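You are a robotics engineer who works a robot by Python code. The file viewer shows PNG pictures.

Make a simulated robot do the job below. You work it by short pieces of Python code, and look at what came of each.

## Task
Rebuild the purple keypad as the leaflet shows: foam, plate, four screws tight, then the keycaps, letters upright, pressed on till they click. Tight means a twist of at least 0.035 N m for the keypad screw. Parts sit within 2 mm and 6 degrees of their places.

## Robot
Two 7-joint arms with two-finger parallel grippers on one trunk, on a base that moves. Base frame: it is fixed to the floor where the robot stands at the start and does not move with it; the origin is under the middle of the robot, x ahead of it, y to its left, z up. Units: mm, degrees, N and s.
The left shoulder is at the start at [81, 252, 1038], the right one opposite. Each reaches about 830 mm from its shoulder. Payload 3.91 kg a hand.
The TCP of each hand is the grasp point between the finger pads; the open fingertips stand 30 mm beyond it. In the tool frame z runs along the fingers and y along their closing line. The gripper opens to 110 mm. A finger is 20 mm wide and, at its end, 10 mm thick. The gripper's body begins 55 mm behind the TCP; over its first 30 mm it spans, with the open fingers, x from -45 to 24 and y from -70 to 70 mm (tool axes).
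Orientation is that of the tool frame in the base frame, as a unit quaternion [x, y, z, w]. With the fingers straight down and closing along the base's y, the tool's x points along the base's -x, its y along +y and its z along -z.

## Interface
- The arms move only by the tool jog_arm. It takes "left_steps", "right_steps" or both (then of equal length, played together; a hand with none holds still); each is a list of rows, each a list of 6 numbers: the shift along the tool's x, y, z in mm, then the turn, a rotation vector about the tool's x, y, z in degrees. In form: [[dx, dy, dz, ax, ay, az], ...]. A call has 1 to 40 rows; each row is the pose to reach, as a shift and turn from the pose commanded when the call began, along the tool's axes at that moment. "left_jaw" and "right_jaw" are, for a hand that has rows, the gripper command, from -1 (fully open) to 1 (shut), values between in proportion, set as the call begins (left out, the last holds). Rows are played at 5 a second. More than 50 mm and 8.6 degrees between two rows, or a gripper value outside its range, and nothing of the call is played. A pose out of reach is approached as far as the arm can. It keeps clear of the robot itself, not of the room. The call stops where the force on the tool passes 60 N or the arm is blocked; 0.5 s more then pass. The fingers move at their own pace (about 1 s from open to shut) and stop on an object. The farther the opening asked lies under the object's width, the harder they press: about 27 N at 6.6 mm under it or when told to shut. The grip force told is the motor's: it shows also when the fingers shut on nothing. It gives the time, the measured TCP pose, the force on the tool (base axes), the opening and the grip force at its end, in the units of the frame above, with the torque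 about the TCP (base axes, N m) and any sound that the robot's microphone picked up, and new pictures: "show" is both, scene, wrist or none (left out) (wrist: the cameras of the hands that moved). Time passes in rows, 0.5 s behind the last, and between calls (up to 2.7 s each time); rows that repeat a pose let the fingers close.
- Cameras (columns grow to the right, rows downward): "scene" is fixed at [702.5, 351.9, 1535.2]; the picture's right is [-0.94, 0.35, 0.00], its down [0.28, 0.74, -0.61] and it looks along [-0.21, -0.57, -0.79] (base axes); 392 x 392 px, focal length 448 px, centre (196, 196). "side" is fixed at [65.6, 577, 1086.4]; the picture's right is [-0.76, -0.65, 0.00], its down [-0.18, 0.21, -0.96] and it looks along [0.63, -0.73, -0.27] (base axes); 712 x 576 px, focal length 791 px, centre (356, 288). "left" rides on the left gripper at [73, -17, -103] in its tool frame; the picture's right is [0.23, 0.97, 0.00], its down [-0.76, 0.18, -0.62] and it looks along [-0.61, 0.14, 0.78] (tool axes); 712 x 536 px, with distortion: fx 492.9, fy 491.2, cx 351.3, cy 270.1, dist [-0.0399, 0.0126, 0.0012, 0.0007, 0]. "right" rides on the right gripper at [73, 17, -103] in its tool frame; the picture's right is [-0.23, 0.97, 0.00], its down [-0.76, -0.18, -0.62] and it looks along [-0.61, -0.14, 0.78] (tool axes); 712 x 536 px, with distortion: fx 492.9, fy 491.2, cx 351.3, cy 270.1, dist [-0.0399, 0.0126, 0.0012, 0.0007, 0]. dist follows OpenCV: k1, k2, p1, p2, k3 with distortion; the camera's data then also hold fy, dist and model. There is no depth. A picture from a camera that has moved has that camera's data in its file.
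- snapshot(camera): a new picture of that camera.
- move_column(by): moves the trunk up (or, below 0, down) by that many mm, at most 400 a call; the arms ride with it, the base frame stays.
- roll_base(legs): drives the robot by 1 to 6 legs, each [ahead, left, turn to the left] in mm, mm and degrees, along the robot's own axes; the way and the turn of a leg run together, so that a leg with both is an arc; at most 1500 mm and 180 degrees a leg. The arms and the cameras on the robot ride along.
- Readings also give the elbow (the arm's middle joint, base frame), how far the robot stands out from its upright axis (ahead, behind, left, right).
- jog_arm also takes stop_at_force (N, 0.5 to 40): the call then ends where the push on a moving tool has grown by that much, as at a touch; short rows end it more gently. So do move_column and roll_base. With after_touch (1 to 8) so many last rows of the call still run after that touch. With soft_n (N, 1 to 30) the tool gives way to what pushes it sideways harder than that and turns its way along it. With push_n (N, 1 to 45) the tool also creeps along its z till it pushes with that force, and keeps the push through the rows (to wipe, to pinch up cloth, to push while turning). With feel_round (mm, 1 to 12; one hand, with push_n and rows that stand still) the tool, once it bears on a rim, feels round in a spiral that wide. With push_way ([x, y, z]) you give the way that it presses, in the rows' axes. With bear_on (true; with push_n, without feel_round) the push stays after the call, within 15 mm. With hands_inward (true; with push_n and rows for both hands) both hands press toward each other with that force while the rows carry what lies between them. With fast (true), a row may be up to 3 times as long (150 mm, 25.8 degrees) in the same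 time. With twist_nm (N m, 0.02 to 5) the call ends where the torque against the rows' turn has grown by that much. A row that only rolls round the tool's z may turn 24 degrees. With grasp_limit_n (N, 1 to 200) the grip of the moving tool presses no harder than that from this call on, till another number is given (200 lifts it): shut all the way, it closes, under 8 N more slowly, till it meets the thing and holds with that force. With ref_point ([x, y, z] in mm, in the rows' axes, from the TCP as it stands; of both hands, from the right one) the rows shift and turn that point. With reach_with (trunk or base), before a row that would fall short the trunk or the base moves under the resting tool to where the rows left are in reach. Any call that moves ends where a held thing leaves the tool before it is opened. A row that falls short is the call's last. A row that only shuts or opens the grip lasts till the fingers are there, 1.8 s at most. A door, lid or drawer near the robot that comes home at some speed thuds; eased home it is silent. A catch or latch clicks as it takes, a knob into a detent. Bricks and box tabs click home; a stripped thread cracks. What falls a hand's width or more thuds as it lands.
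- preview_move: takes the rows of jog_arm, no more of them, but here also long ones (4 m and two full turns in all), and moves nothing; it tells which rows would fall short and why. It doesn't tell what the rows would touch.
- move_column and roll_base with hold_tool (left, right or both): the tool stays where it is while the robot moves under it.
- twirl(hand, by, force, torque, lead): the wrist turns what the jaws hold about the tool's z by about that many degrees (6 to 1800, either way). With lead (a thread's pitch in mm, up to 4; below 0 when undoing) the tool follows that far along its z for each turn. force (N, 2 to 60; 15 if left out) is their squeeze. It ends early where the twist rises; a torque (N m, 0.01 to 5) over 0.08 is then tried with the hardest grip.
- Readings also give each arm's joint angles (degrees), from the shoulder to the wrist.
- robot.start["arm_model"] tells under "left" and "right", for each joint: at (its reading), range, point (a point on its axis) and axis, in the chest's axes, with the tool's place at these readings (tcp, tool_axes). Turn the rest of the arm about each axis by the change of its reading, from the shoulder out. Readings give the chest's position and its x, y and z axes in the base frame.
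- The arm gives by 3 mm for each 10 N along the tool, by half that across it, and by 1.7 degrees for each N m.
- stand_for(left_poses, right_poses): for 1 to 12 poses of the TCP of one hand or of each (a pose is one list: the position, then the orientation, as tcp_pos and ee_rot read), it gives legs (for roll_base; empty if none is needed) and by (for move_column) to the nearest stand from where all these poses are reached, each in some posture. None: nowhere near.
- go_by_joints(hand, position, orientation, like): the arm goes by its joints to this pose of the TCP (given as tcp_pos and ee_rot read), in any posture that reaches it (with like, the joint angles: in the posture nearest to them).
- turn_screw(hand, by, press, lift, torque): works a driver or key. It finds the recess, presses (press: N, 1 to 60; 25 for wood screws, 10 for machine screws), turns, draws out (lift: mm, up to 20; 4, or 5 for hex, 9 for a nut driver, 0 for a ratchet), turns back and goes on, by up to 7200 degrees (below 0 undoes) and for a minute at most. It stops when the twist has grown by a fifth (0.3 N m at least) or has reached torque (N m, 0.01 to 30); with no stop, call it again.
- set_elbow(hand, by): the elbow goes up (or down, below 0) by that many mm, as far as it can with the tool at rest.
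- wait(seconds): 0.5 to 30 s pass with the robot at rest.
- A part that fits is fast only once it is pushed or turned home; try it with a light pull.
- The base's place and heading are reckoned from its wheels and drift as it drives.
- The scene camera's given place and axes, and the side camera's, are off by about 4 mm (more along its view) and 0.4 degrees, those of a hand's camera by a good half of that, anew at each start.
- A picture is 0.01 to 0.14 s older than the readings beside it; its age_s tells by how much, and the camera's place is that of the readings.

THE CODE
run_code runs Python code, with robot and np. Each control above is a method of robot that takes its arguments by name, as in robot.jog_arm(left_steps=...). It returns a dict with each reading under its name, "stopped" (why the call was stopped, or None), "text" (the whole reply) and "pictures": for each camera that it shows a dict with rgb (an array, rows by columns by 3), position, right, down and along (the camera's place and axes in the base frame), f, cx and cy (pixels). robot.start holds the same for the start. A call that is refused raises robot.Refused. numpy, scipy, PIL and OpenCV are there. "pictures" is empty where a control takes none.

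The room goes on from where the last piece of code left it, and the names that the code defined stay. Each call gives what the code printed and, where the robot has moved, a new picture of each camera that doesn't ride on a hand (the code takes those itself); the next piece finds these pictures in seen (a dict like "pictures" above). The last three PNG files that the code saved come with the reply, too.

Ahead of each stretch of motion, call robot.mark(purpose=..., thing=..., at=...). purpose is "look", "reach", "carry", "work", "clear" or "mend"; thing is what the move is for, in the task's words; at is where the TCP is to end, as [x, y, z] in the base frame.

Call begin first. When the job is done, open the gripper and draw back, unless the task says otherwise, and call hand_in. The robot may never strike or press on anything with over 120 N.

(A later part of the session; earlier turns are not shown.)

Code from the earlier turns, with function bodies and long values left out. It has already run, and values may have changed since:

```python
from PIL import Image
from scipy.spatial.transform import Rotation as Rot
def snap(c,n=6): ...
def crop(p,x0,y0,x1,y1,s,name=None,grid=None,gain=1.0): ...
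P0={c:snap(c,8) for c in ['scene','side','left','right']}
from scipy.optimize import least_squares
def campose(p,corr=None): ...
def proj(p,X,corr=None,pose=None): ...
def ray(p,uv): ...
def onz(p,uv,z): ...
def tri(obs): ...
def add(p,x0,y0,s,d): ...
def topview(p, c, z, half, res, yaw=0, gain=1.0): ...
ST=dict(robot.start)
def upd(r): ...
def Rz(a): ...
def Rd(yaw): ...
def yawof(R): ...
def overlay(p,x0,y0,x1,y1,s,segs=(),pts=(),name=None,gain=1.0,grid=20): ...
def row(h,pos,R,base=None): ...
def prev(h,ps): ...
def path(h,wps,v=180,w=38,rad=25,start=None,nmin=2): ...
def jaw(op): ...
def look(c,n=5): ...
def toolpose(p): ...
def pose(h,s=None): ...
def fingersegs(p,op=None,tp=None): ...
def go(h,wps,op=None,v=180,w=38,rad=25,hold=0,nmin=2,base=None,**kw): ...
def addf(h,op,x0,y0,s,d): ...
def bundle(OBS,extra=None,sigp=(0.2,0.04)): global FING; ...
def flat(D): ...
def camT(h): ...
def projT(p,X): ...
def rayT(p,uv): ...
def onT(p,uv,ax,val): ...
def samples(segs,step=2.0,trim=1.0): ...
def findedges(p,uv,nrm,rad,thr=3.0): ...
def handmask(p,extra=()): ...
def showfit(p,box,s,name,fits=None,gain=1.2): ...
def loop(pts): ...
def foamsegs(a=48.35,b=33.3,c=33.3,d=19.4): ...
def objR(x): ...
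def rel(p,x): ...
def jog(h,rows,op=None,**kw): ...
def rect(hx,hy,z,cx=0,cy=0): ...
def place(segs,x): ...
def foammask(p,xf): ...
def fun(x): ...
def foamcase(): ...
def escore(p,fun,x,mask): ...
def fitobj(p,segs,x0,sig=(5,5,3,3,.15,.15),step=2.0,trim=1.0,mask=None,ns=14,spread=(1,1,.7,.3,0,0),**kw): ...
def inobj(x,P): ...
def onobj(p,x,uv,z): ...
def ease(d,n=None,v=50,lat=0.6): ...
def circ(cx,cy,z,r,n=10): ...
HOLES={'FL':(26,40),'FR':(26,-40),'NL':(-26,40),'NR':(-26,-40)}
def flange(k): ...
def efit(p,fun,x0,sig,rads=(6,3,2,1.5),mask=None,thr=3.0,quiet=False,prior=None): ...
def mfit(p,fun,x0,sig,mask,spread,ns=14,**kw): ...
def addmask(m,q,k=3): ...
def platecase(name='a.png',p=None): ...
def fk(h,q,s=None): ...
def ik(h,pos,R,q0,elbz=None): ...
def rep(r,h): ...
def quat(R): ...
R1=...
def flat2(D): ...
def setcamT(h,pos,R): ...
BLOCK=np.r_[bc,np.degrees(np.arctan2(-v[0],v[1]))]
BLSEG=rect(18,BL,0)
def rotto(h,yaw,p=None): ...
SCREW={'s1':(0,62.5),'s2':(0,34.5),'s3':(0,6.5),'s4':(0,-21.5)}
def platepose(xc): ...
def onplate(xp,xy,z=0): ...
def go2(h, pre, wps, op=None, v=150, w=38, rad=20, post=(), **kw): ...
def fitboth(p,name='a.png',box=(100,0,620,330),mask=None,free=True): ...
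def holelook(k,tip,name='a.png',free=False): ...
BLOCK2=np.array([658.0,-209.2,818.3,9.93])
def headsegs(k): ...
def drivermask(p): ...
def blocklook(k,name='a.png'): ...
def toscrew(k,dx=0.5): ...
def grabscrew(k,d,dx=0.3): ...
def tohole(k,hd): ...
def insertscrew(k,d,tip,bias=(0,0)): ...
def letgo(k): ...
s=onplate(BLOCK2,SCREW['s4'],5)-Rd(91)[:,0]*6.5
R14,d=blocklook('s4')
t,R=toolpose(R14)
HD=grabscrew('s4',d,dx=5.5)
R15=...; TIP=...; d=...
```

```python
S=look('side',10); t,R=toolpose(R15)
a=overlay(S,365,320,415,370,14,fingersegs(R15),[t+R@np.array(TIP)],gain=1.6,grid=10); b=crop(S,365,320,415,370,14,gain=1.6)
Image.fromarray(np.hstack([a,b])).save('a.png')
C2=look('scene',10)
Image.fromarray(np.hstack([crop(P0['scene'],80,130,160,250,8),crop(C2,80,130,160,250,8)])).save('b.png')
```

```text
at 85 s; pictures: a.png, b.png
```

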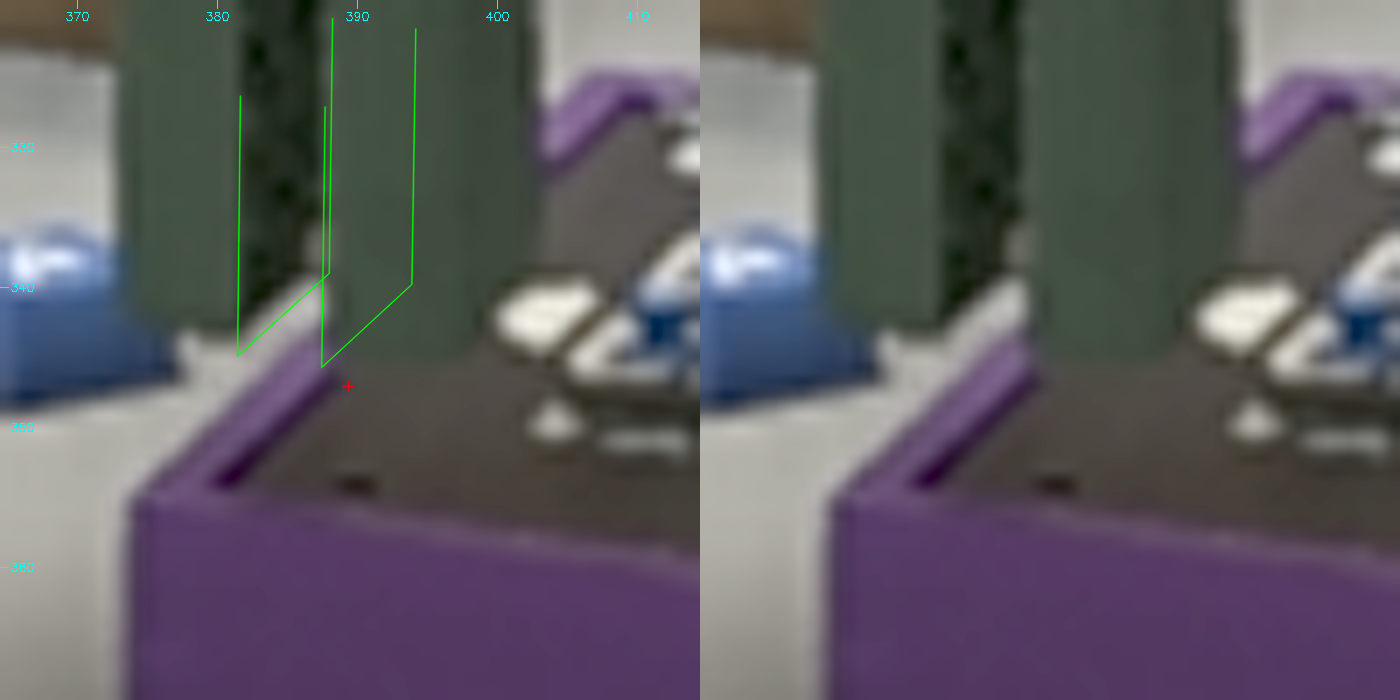

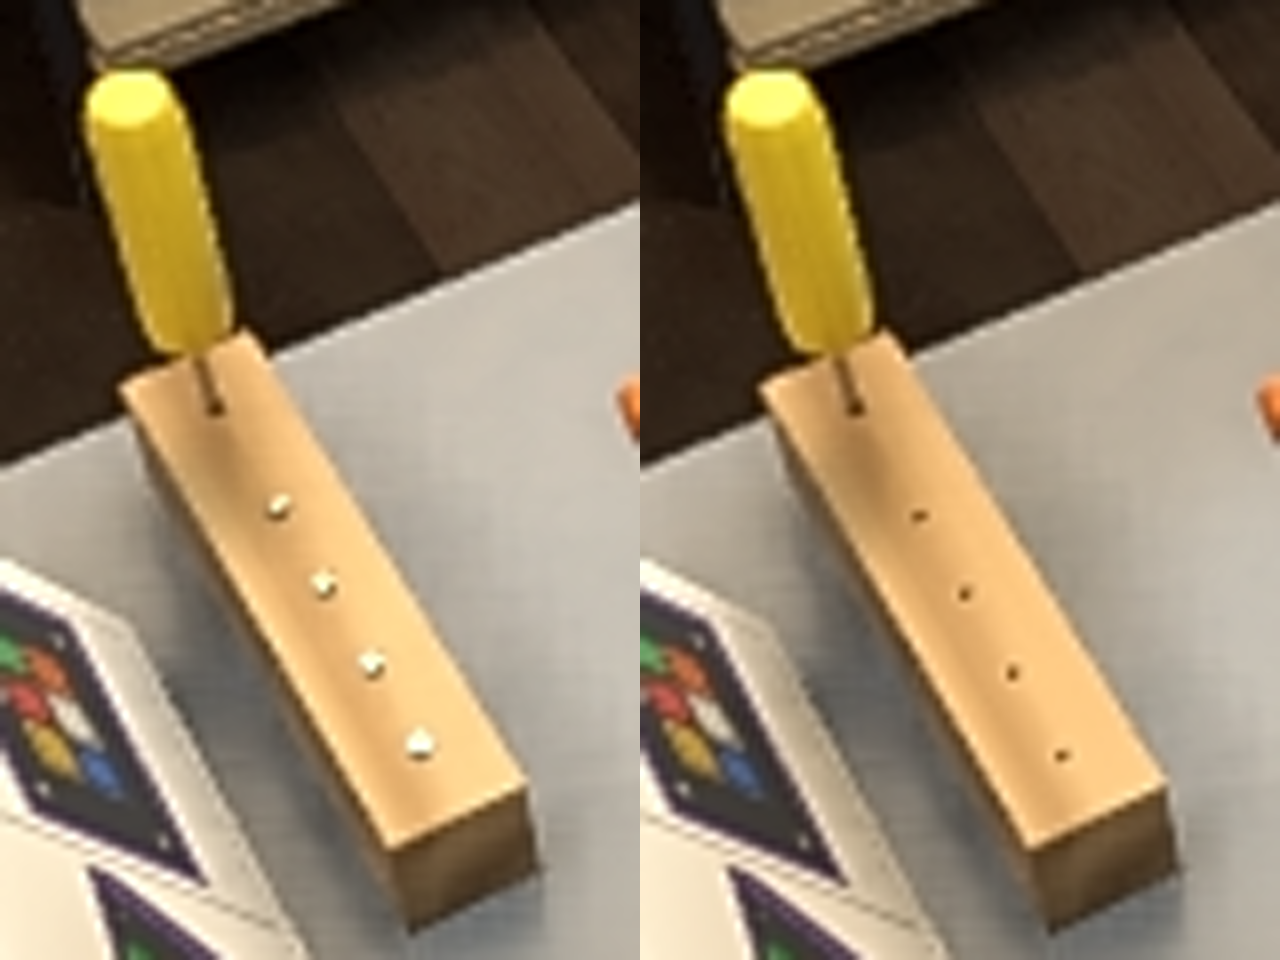

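```python
T2=np.array([6.3,-0.02,35.6]); d=d+np.array(TIP)-T2; TIP=T2
d=insertscrew('FL',d,TIP,(.1,0))
```

```text
t=85.7 right cam-pos [533.26 -14.97 834.47] read [532.3, -16.9, 835.1] yaw 108.65 tilt [-0.06  0.13] F [-0.1, -0.7, -0.5] T [-0.02, 0.01, 0.01] op 4.8 gf 17.2 q [120.6, 13.5, -88.6, 85.7, 87.1, -90.4, -36.3]
   | right joints allow a turn about the tool's z of: [210.0, -130.0]
fit [524.36 -66.64 798.71  18.82   0.01   0.01] score 5.34 n 162 of 468 med err 0.14
plate in case [-0.22  0.24 -1.6 ] 0.22 case in tool [ 46.2   24.95  35.65 -89.83]
hole in tool [ 5.79 -0.56 37.34] hole - tip [-0.51 -0.54  1.74]
t=88.1 right cam-pos [533.38 -15.36 831.27] read [534.6, -15.9, 831.4] yaw 108.70 tilt [0.1  0.14] F [0.6, -0.5, -0.6] T [0.01, -0.01, 0.01] op 4.8 gf 17.2 q [120.1, 13.3, -88.8, 85.4, 86.6, -90.0, -36.4]
   | right joints allow a turn about the tool's z of: [210.0, -130.0]
fit [523.73 -67.95 800.05  18.74   0.04  -0.02] score 5.38 n 161 of 468 med err 0.26
plate in case [-0.22  0.24 -1.6 ] 0.22 case in tool [ 46.77  26.07  31.07 -89.95]
hole in tool [ 6.42  0.48 32.76] hole - tip [ 0.12  0.5  -2.84]
at 88 s; pictures: scene, side, b.png, a.png
```

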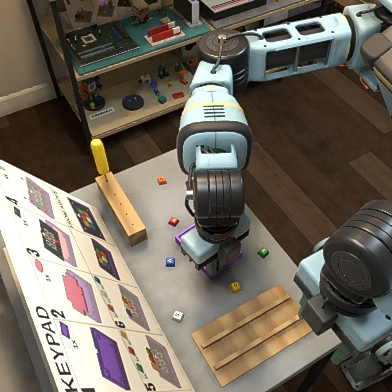

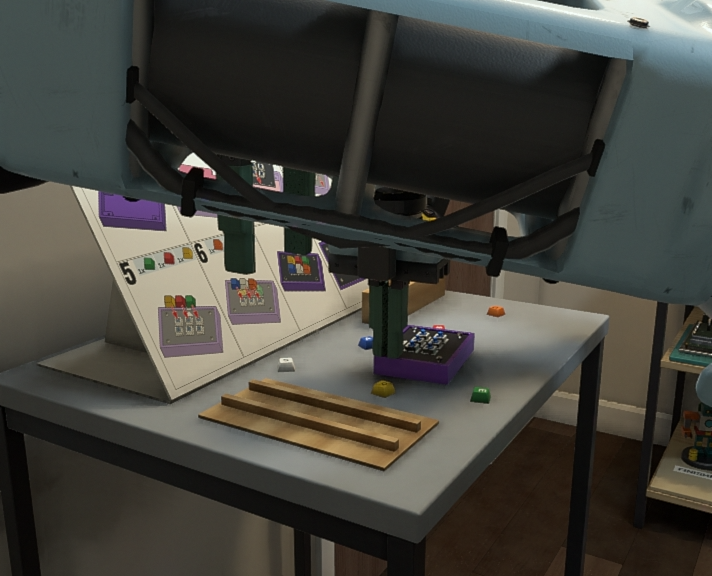

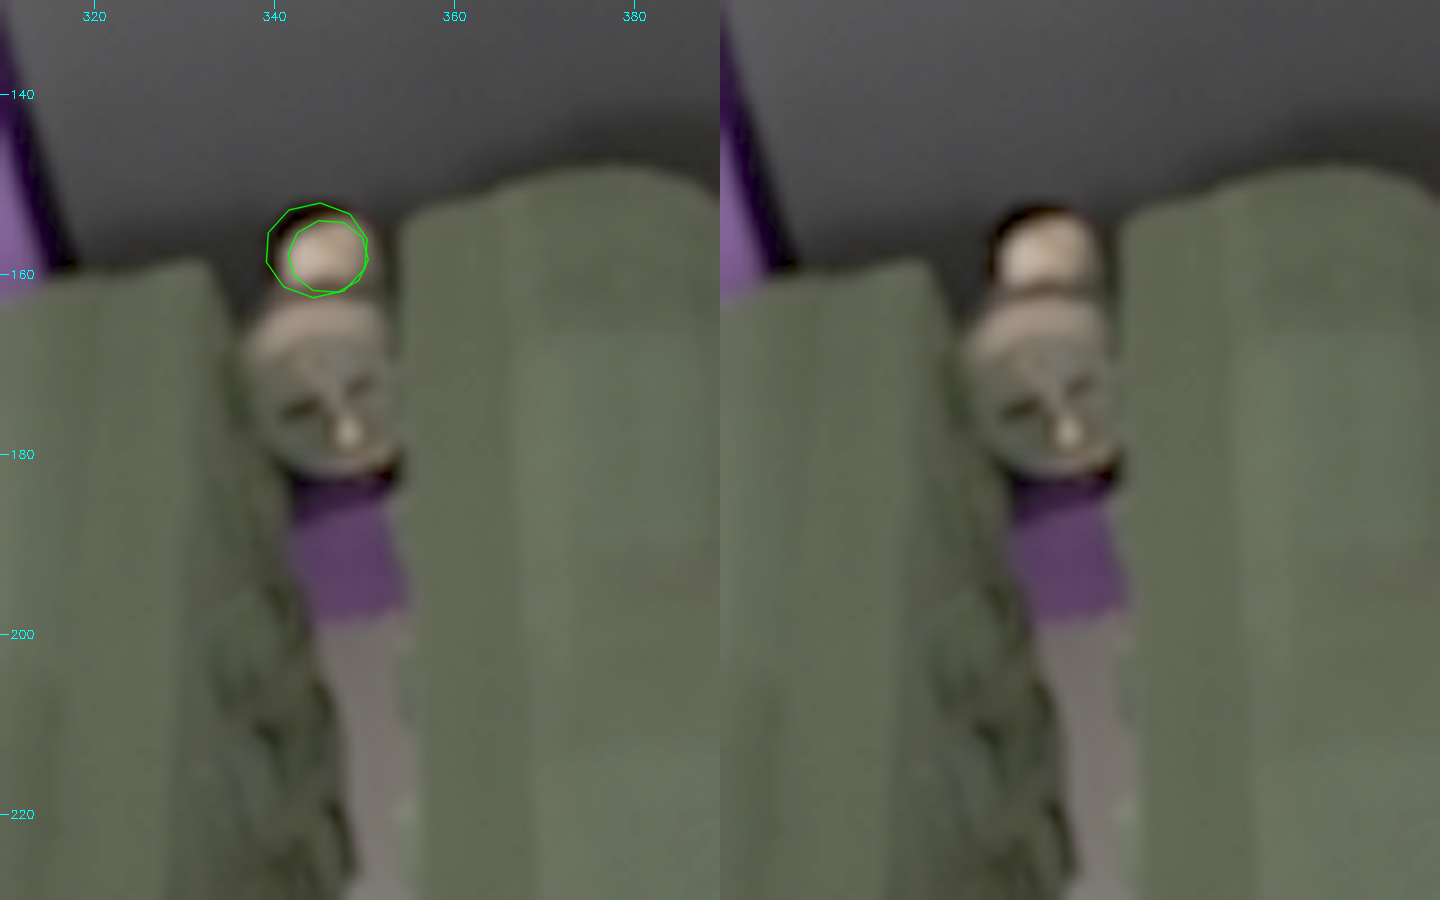

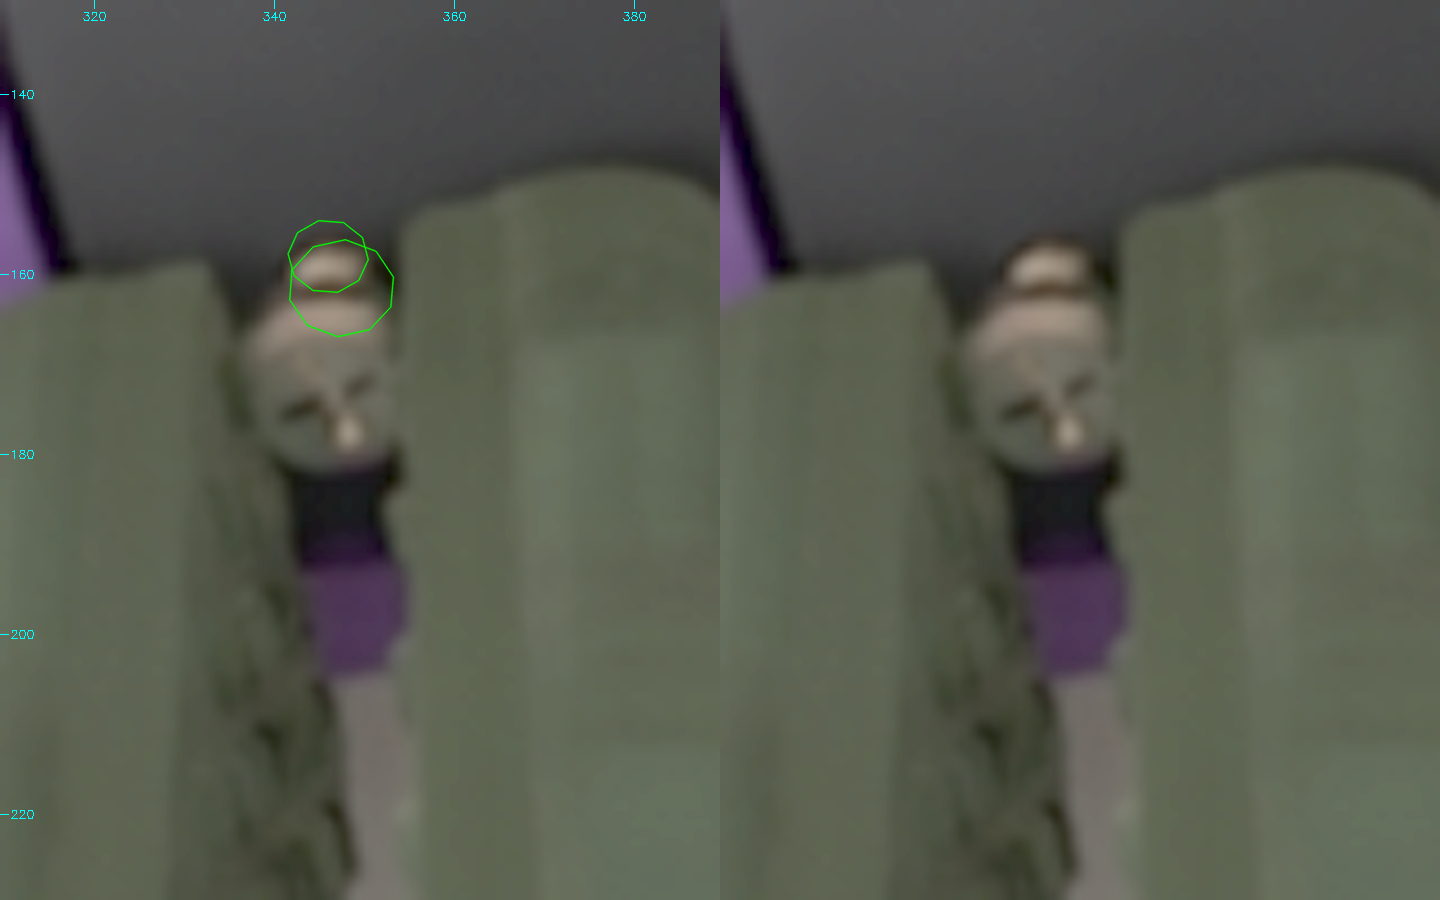

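```python
letgo('FL')
def cylfun(p,a,b,r,u0,u1,n=20,ps=None):
    ps=ps or campose(p); ax=(b-a)/np.linalg.norm(b-a); X=[]
    for u in np.linspace(u0,u1,n):
        c=a+ax*u; v=ps[0]-c; v=v-ax*(v@ax); D=np.linalg.norm(v); v/=D; w=np.cross(ax,v); s=r/D
        X+=[c+r*(s*v+g*np.sqrt(1-s*s)*w) for g in(-1,1)]
    X=np.array(X); return proj(p,X,pose=ps),proj(p,X+.1*ax,pose=ps)
xbR1=fitobj(R1,BLSEG,BLOCK,thr=2,ns=4); xbR14=fitobj(R14,BLSEG+headsegs('s4')*2,BLOCK2,thr=2,sig=(3,3,1.5,1,.15,.15),mask=drivermask(R14),ns=4)
views=[(P0['side'],BLOCK),(P0['scene'],BLOCK),(R1,xbR1),(P0['right'],BLOCK)]
def drv(p,xb,x):
    a=onplate(xb,x[:2],0); b=onplate(xb,x[2:4],117); A=cylfun(p,a,b,x[4],48,104); B=cylfun(p,a,b,x[5],3,14,6); return np.r_[A[0],B[0]],np.r_[A[1],B[1]]
x=np.array([.3,-62,1.86,-58.4,11.8,2])
for rad in (3,2,1.5):
    M=[]
    for p,xb in views:
        uv,u2=drv(p,xb,x); t=u2-uv; t/=np.linalg.norm(t,axis=1)[:,None]; n=np.c_[-t[:,1],t[:,0]]; m,ok=findedges(p,uv,n,rad); mk=handmask(p); ii=np.clip(uv.astype(int),0,[mk.shape[1]-1,mk.shape[0]-1]); ok&=mk[ii[:,1],ii[:,0]]==0; M.append((m,n,ok)); p['fit']=(uv,m,ok)
    s=least_squares(lambda v:np.concatenate([((drv(p,xb,v)[0]-m)*n).sum(1)[ok] for (p,xb),(m,n,ok) in zip(views,M)]),x,loss='soft_l1',f_scale=.4); x=s.x
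print(x,'lean deg',np.degrees((x[2:4]-x[:2])/117),np.median(np.abs(s.fun))); DRV=x.copy()
a=onplate(xbR14,x[:2],0); b=onplate(xbR14,x[2:4],117)
overlay(R14,0,0,450,400,3,sum([place(circ(0,0,0,r_,24),np.r_[a+(b-a)*u/117,0]) for u,r_ in [(117.2,8.5),(109,11.8),(45,11.8)]],[]),name='a.png')
```

```text
t=88.7 right cam-pos [533.39 -15.26 831.27] read [534.6, -15.8, 831.5] yaw 108.69 tilt [0.1  0.14] F [0.1, 0.9, 0.1] T [0.04, -0.02, 0.01] op 13.8 gf 0.1 q [120.1, 13.3, -88.8, 85.4, 86.6, -90.0, -36.4]
   | right_mean force: [0.31, 0.0, 0.09]
   | right joints allow a turn about the tool's z of: [210.0, -130.0]
fit [523.78 -67.82 800.01  18.77   0.01  -0.04] score 5.36 n 166 of 468 med err 0.32
plate in case [-0.22  0.24 -1.6 ] 0.22 case in tool [ 46.76  26.03  31.11 -89.92]
fit [ 658.71 -208.95  818.81    9.97    0.02   -0.1 ] score 6.85 n 200 of 200 med err 0.08
fit [ 657.8  -210.01  818.65    9.9    -0.      0.01] score 5.02 n 85 of 240 med err 0.23
[  0.65 -62.23   2.61 -60.09  11.46   2.19] lean deg [0.96 1.05] 0.25070622277952037
at 89 s; pictures: scene, side, c.png, a.png
```

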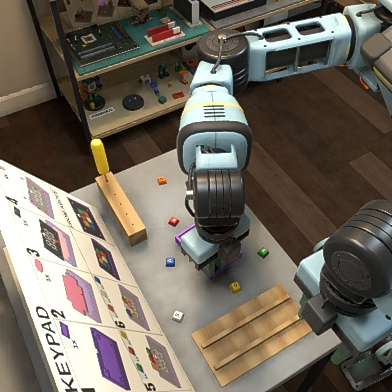

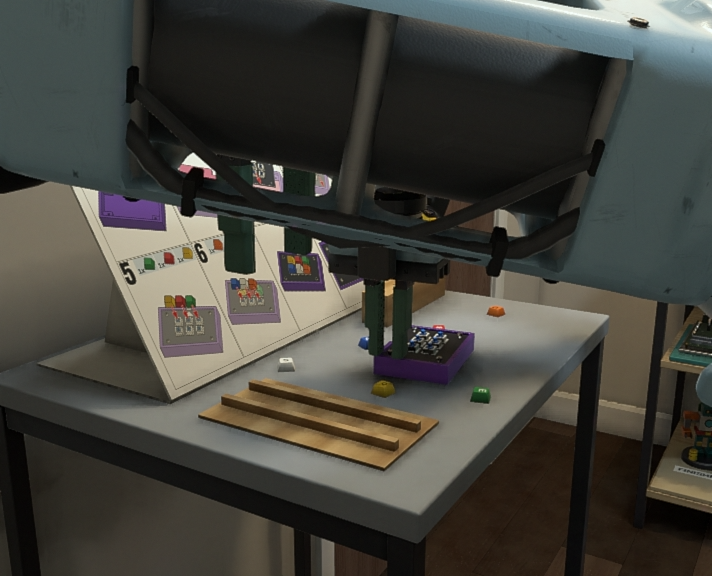

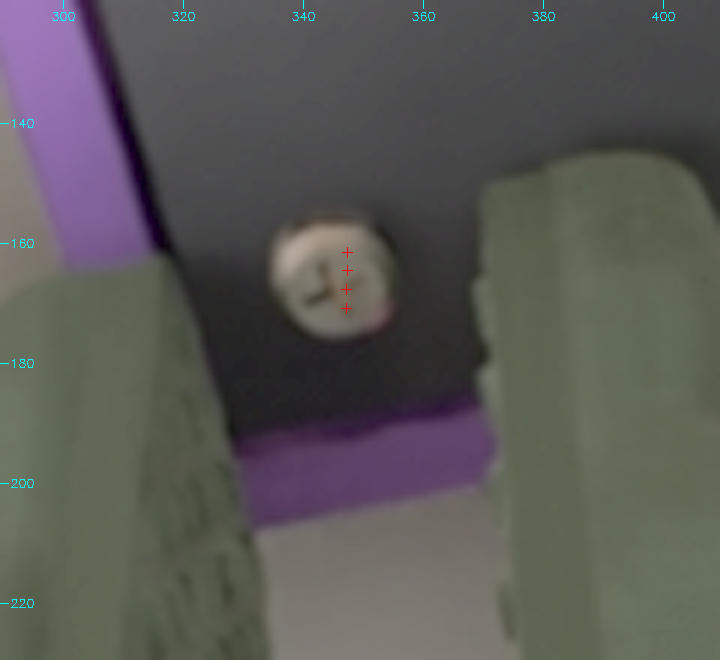

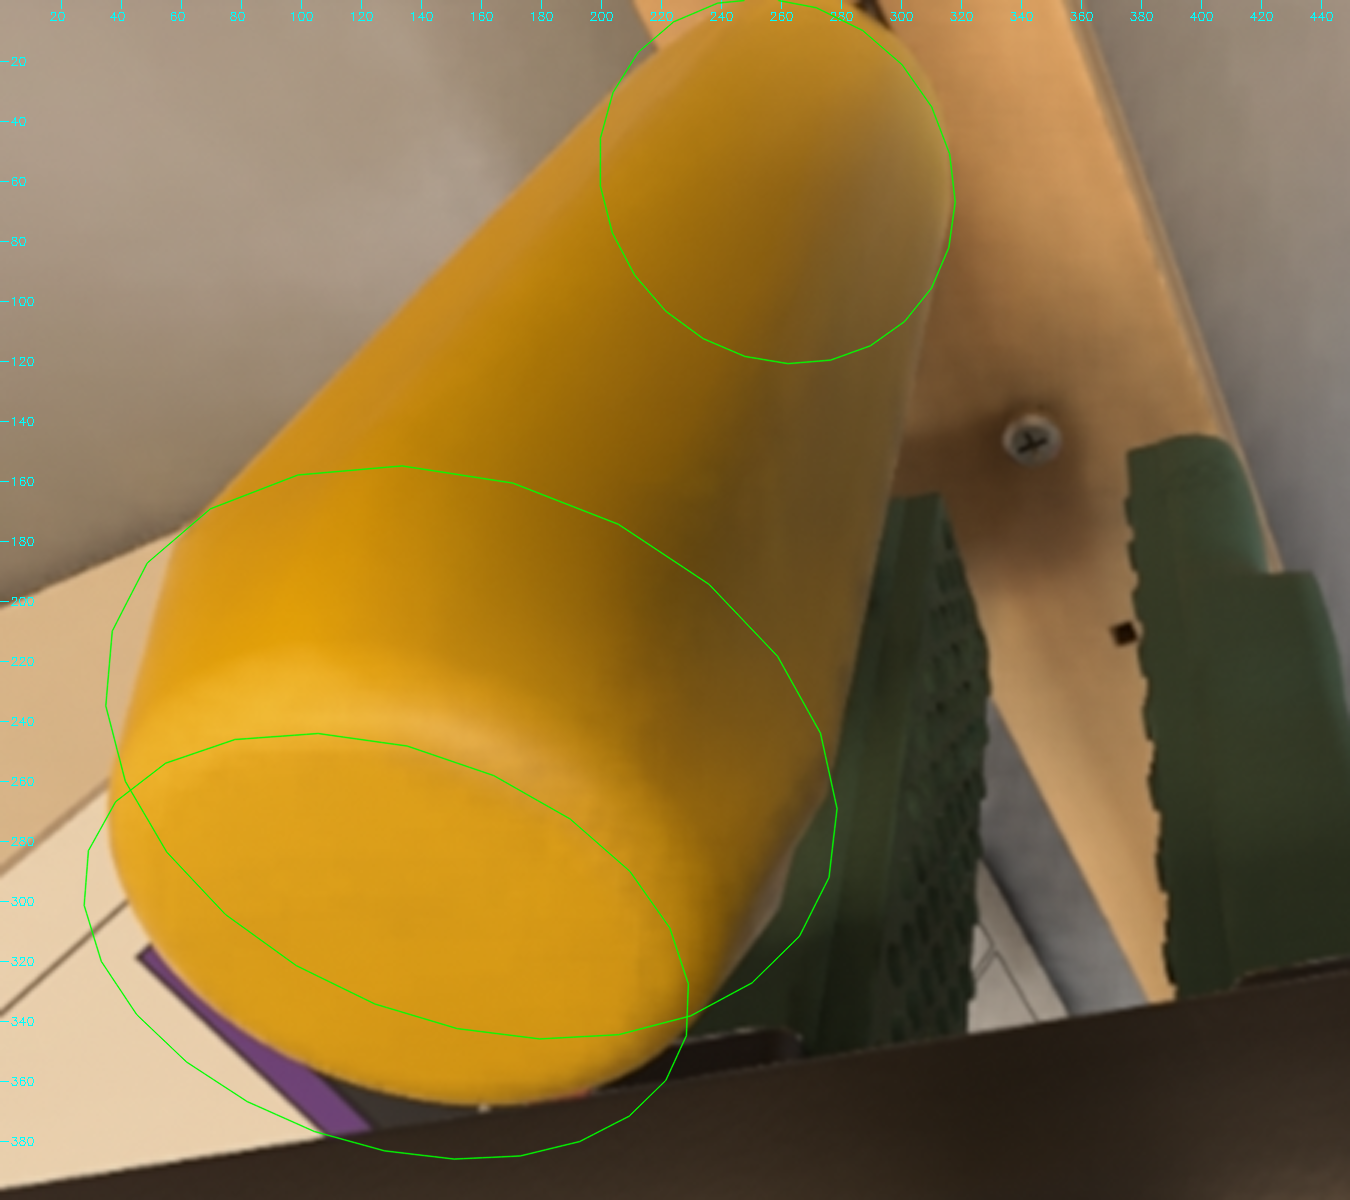

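```python
BLOCK2=np.array([658.3,-209.3,818.8,9.93])
Da=onplate(BLOCK2,DRV[:2],0); Db=onplate(BLOCK2,DRV[2:4],117); Dax=(Db-Da)/np.linalg.norm(Db-Da)
def tilted(yaw,up):
    v=np.cross([0,0,1],up); return Rot.from_rotvec(v).as_matrix()@Rd(yaw)
RD=tilted(100,Dax); t,R=pose('right'); G=Da+Dax*73; Hh=Da+Dax*158; print(G,Hh)
wps=[(t[0],t[1],880,yawof(R)),(Hh[0]-30,Hh[1]+55,990,RD),(*(Da+Dax*173),RD),(*Hh,RD)]
b=pose('right'); print(robot.preview_move(right_steps=[row('right',p,R_,b) for p,R_ in path('right',wps,160,38,25)])['text'])
robot.mark(purpose='reach',thing='screwdriver',at=[float(v) for v in G])
r=go2('right',[2,8],wps,op=14,v=160,rad=25) if False else None
P_=[(b[0]+[0,0,z],b[1]) for z in (3,10)]; P_+=path('right',wps,160,38,25,start=P_[-1])
r=jog('right',[row('right',p,R_,b) for p,R_ in P_],op=42)
def drvlook(name='a.png'):
    p=look('right',6); t,R=toolpose(p)
    fun=lambda x:(lambda a,b:tuple(np.r_[u,v] for u,v in zip(cylfun(p,a,b,x[4],48,104),cylfun(p,a,b,2.1,2,9,5))))(np.r_[x[:2],Da[2]],np.r_[x[:2]+x[2:4],Db[2]])
    xb=fitobj(p,BLSEG,BLOCK2,thr=2,sig=(3,3,1.5,1,.15,.15),mask=drivermask(p),ns=6)
    a=onplate(xb,DRV[:2],0); b=onplate(xb,DRV[2:4],117); print('by block: foot',R.T@(a-t),'top',R.T@(b-t))
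    overlay(p,220,0,500,360,4,fingersegs(p)+place(BLSEG,xb)+sum([place(circ(0,0,0,r_,24),np.r_[a+(b-a)*u/117,0]) for u,r_ in [(116.3,8.5),(107,11.6),(45,11.6)]],[]),name=name,gain=1.3)
    return p,R.T@(a-t),R.T@(b-t)
R16,fa,fb=drvlook()
```

```text
[ 670.65 -268.96  891.78] [ 671.78 -267.19  976.75]
every row is in reach
t=92.3 right cam-pos [ 670.02 -267.87  975.38] read [671.6, -268.7, 976.8] yaw 100.08 tilt [-0.84 -1.06] F [0.2, -0.1, 0.0] T [0.04, -0.01, -0.01] op 42.0 gf 0.1 q [133.6, 24.9, -85.4, 49.4, 90.5, -103.7, -75.1]
   | right joints allow a turn about the tool's z of: [240.0, -90.0]
fit [ 657.99 -208.99  818.95    9.84    0.09    0.01] score 7.36 n 157 of 200 med err 0.09
by block: foot [ -0.3   -1.64 156.55] top [-0.4  -1.54 39.51]
at 92 s; pictures: scene, side, a.png
```

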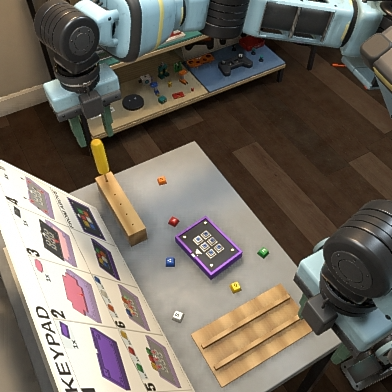

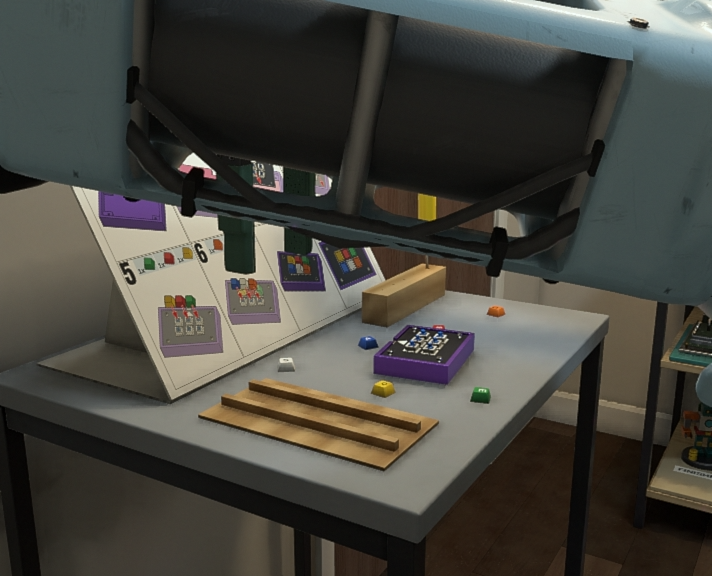

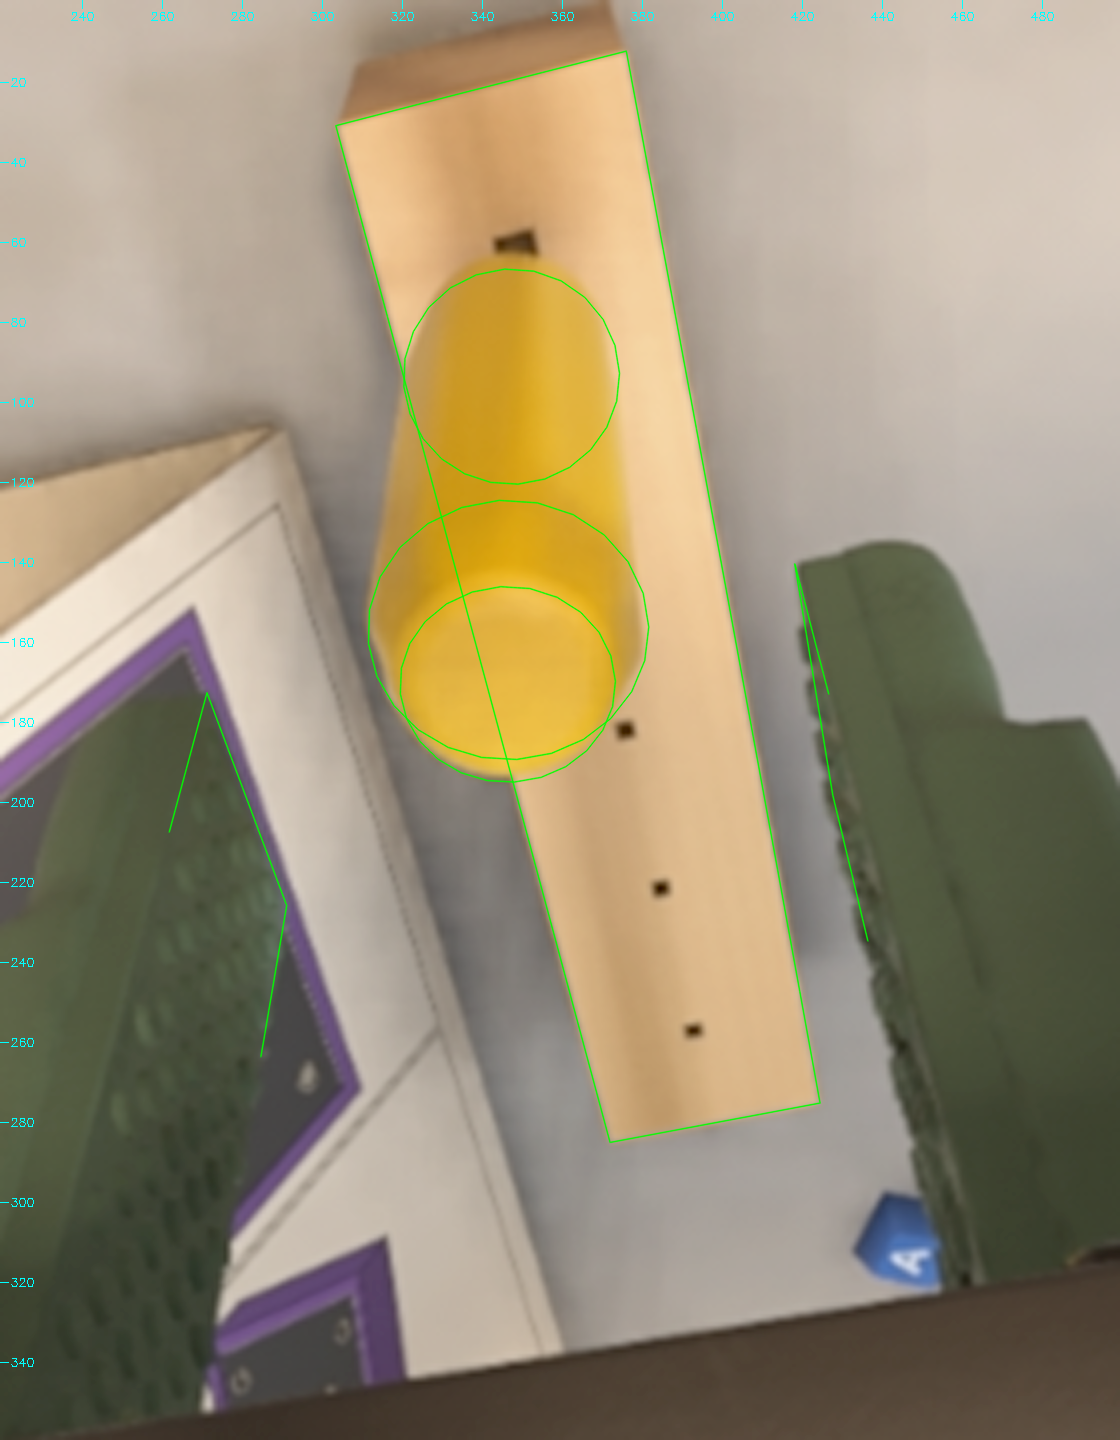

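```python
r=jog('right',ease([-.2,-1.5,82,0,0,0],v=75,lat=.3))
R17,fa,fb=drvlook()
```

```text
t=94.1 right cam-pos [ 670.11 -267.31  894.71] read [671.1, -269.5, 895.0] yaw 100.19 tilt [-0.94 -1.2 ] F [-0.1, 0.1, 0.4] T [-0.03, -0.01, 0.0] op 42.0 gf 0.1 q [126.5, 27.6, -87.3, 55.1, 89.2, -96.1, -72.6]
   | right joints allow a turn about the tool's z of: [240.0, -100.0]
fit [ 658.32 -208.3   818.04    9.94    0.01    0.01] score 7.23 n 94 of 200 med err 0.06
by block: foot [ 0.71 -0.73 76.71] top [  0.67  -0.39 -40.33]
at 94 s; pictures: scene, side, a.png
```

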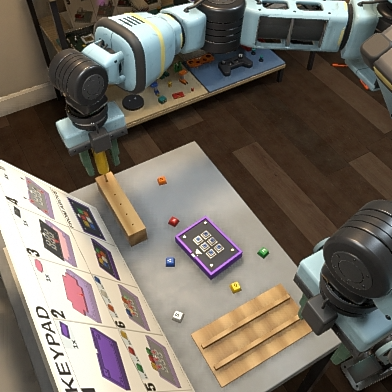

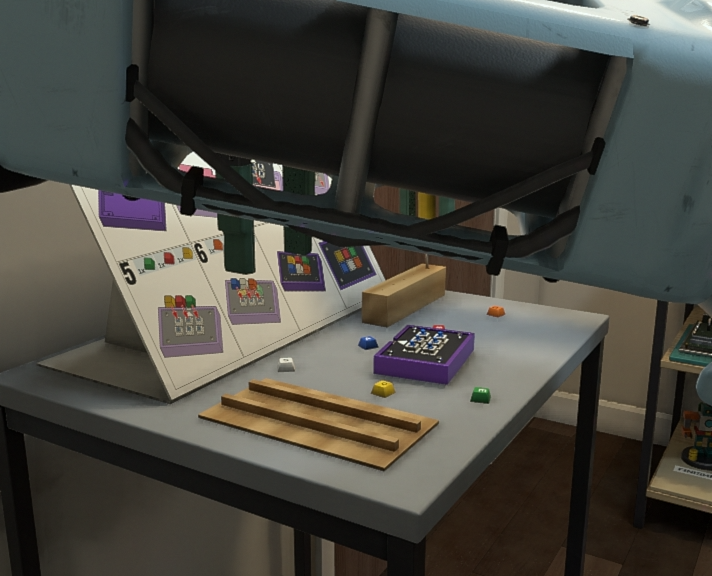

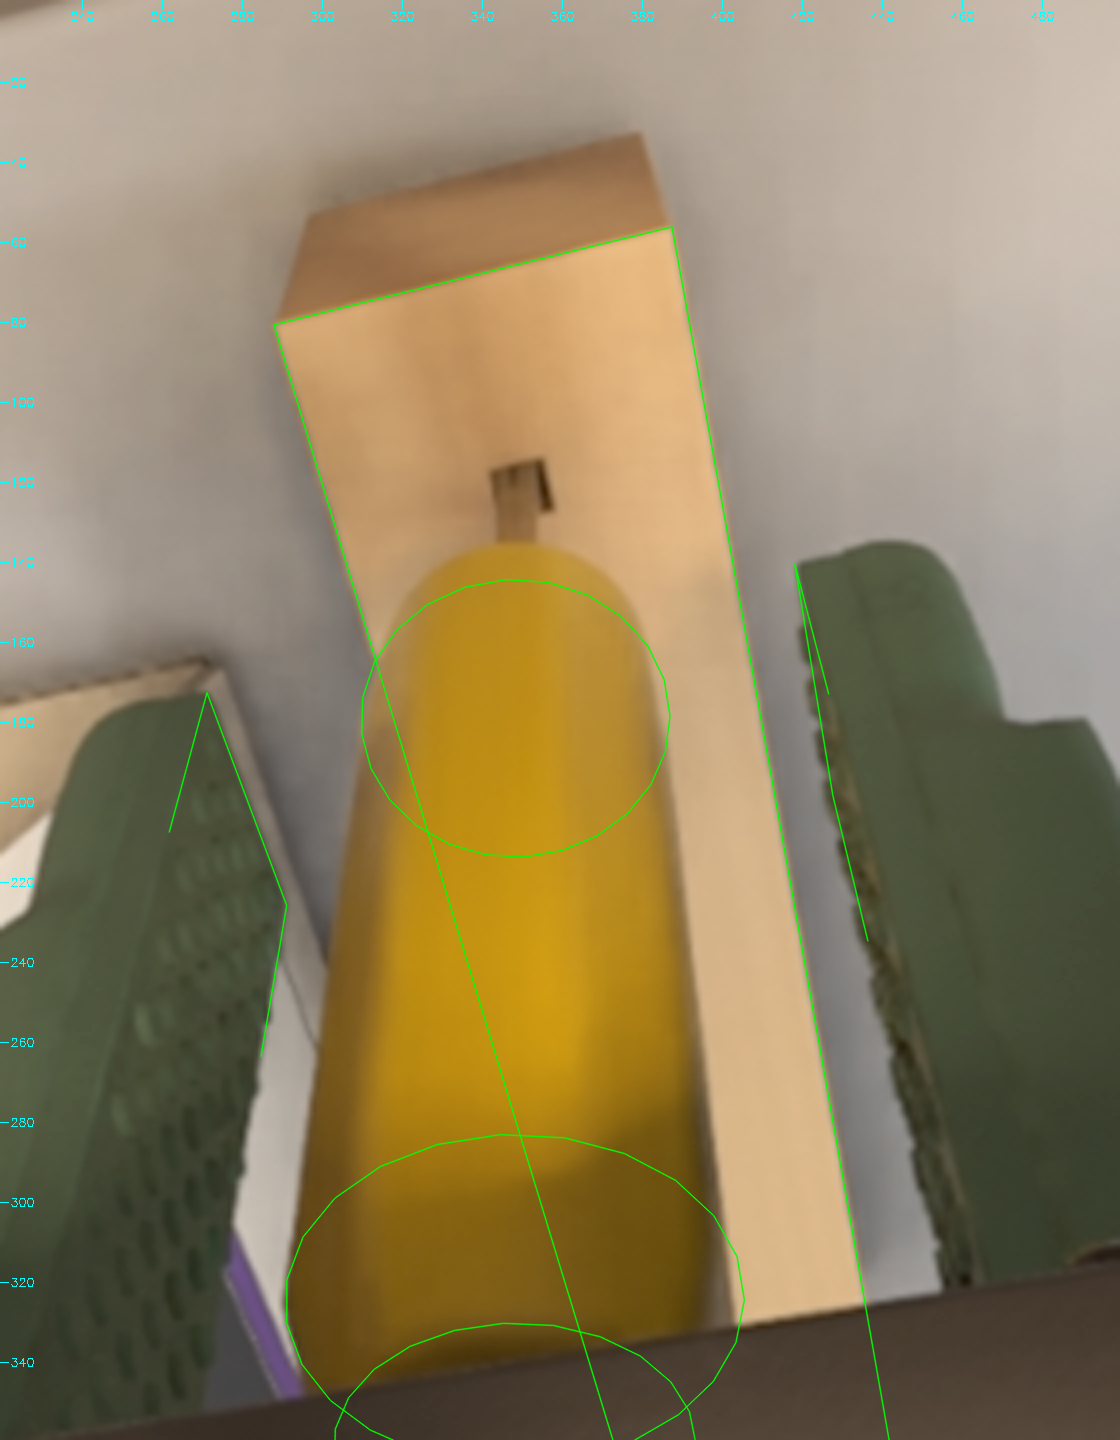

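```python
r=jog('right',[[.55,-.35,0,0,0,0]]*2,op=0,grasp_limit_n=200)
R18,fa,fb=drvlook(); GRASP_D=toolpose(R18); GRASP_FA=fa.copy()
```

```text
t=94.8 right cam-pos [ 670.94 -268.69  894.43] read [673.0, -269.7, 895.1] yaw 100.13 tilt [-0.86 -1.19] F [0.4, 0.4, -0.3] T [-0.03, 0.03, -0.02] op 21.3 gf 27.1 q [126.5, 27.5, -87.3, 54.6, 89.1, -96.1, -72.8]
   | right joints allow a turn about the tool's z of: [240.0, -90.0]
fit [ 658.42 -208.81  818.      9.9     0.01    0.  ] score 6.63 n 45 of 200 med err 0.09
by block: foot [-0.28 -0.01 76.46] top [ -0.31   0.16 -40.58]
at 95 s; pictures: scene, side, a.png
```

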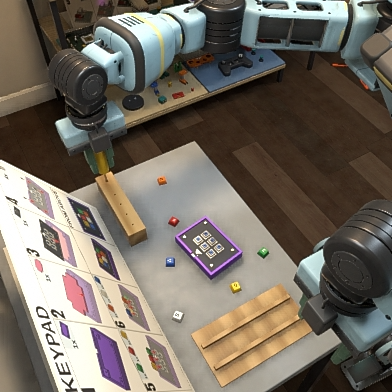

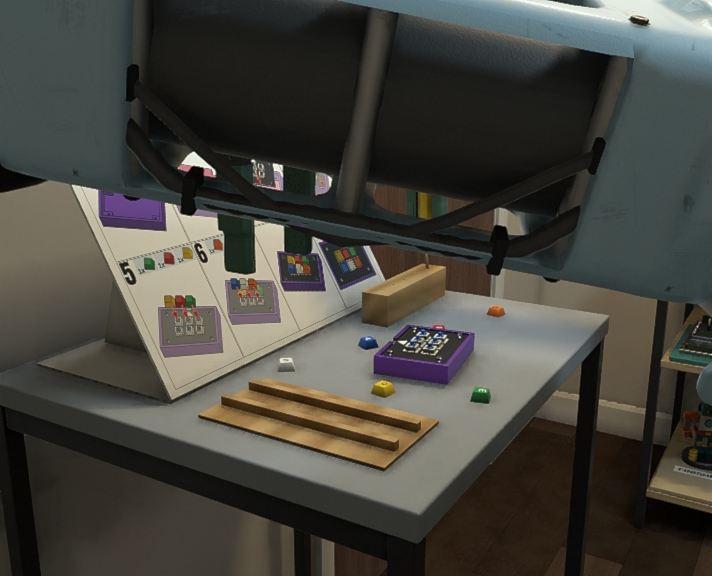

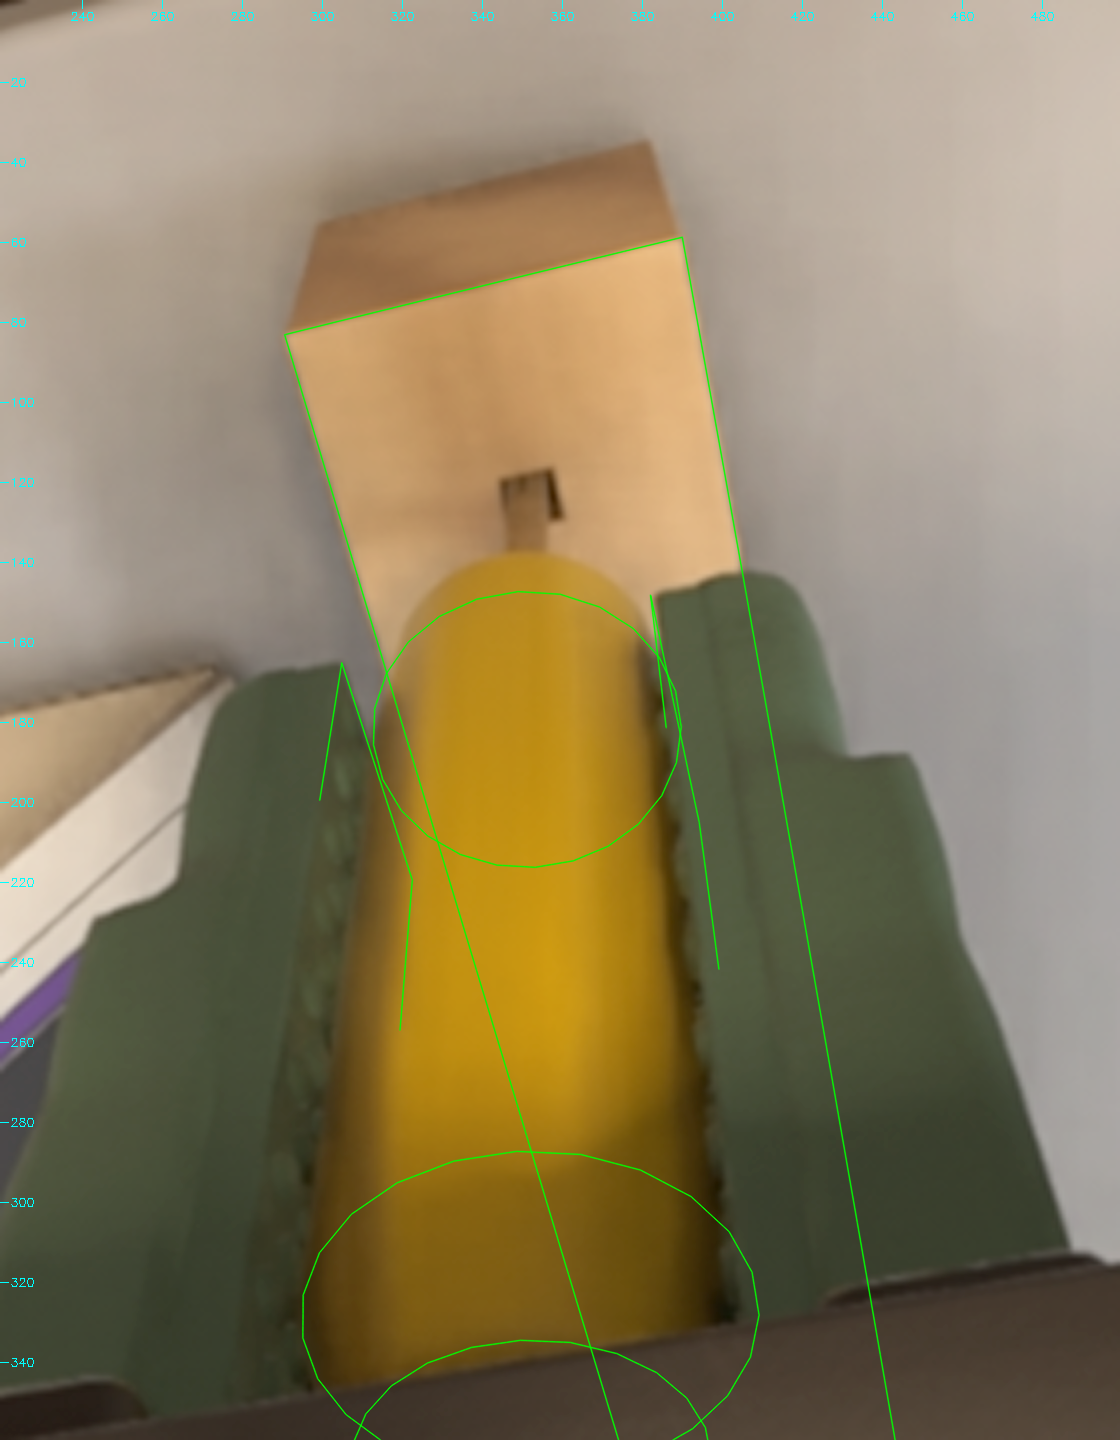

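```python
CASE=np.array([523.4,-67.7,799.9,18.78])
H=onplate(CASE,HOLES['FR'],2.4); print(H)
robot.mark(purpose='carry',thing='screwdriver',at=[H[0],H[1],918])
b=pose('right'); ax=-b[1][:,2]
P_=[(b[0]+ax*z,b[1]) for z in (2,8,18,32)]
P_+=path('right',[(*(b[0]+ax*62),b[1]),(H[0],H[1],950,100),(H[0],H[1],928,100)],120,38,14,start=P_[-1]); P_+=[(P_[-1][0]-[0,0,1.5],P_[-1][1])]
r=jog('right',[row('right',p,R_,b) for p,R_ in P_])
R19=look('right',8); S=look('side',10); t,R=toolpose(R19)
def drvmask(p):
    X=np.array([[r_*np.cos(w),r_*np.sin(w),z] for z,r_ in[(-40,12),(42,12),(52,8)] for w in np.arange(16)*np.pi/8]); m=addmask(handmask(p),projT(p,X),5)
    return addmask(m,projT(p,np.array([[2.5*np.cos(w),2.5*np.sin(w),z] for z in(50,114) for w in np.arange(8)*np.pi/4])),5)
xc,xp=fitboth(R19,None,mask=drvmask(R19),free=False); print('head in tool',R.T@(onplate(xc,HOLES['FR'],2.4)-t))
overlay(R19,300,50,400,160,10,[],[t+R@[0,0,z] for z in (100,105,110,115)]+[onplate(xc,HOLES['FR'],2.4)],name='a.png',gain=1.4)
a=overlay(S,390,270,440,340,12,[],[t+R@[0,0,z] for z in (100,105,110,115)]+[onplate(xc,HOLES['FR'],2.4)],gain=1.3,grid=10)
Image.fromarray(np.hstack([a,crop(S,390,270,440,340,12,gain=1.3)])).save('b.png')
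```

```text
[560.89 -97.2  802.3 ]
t=98.7 right cam-pos [563.27 -97.47 923.85] read [565.1, -98.2, 925.4] yaw 100.04 tilt [-0.41 -0.17] F [-0.9, -0.9, -0.4] T [-0.02, 0.03, -0.02] op 21.3 gf 27.4 q [127.4, 22.7, -84.1, 84.4, 93.3, -98.2, -37.7]
   | right joints allow a turn about the tool's z of: [210.0, -130.0]
fit [523.16 -66.87 798.4   18.76   0.17   0.01] score 6.67 n 298 of 468 med err 0.20
plate in case [-0.22  0.24 -1.6 ] 0.22 case in tool [-37.34  33.2  125.64 -81.29]
head in tool [ -1.72   1.46 123.19]
at 99 s; pictures: scene, side, a.png, b.png
```

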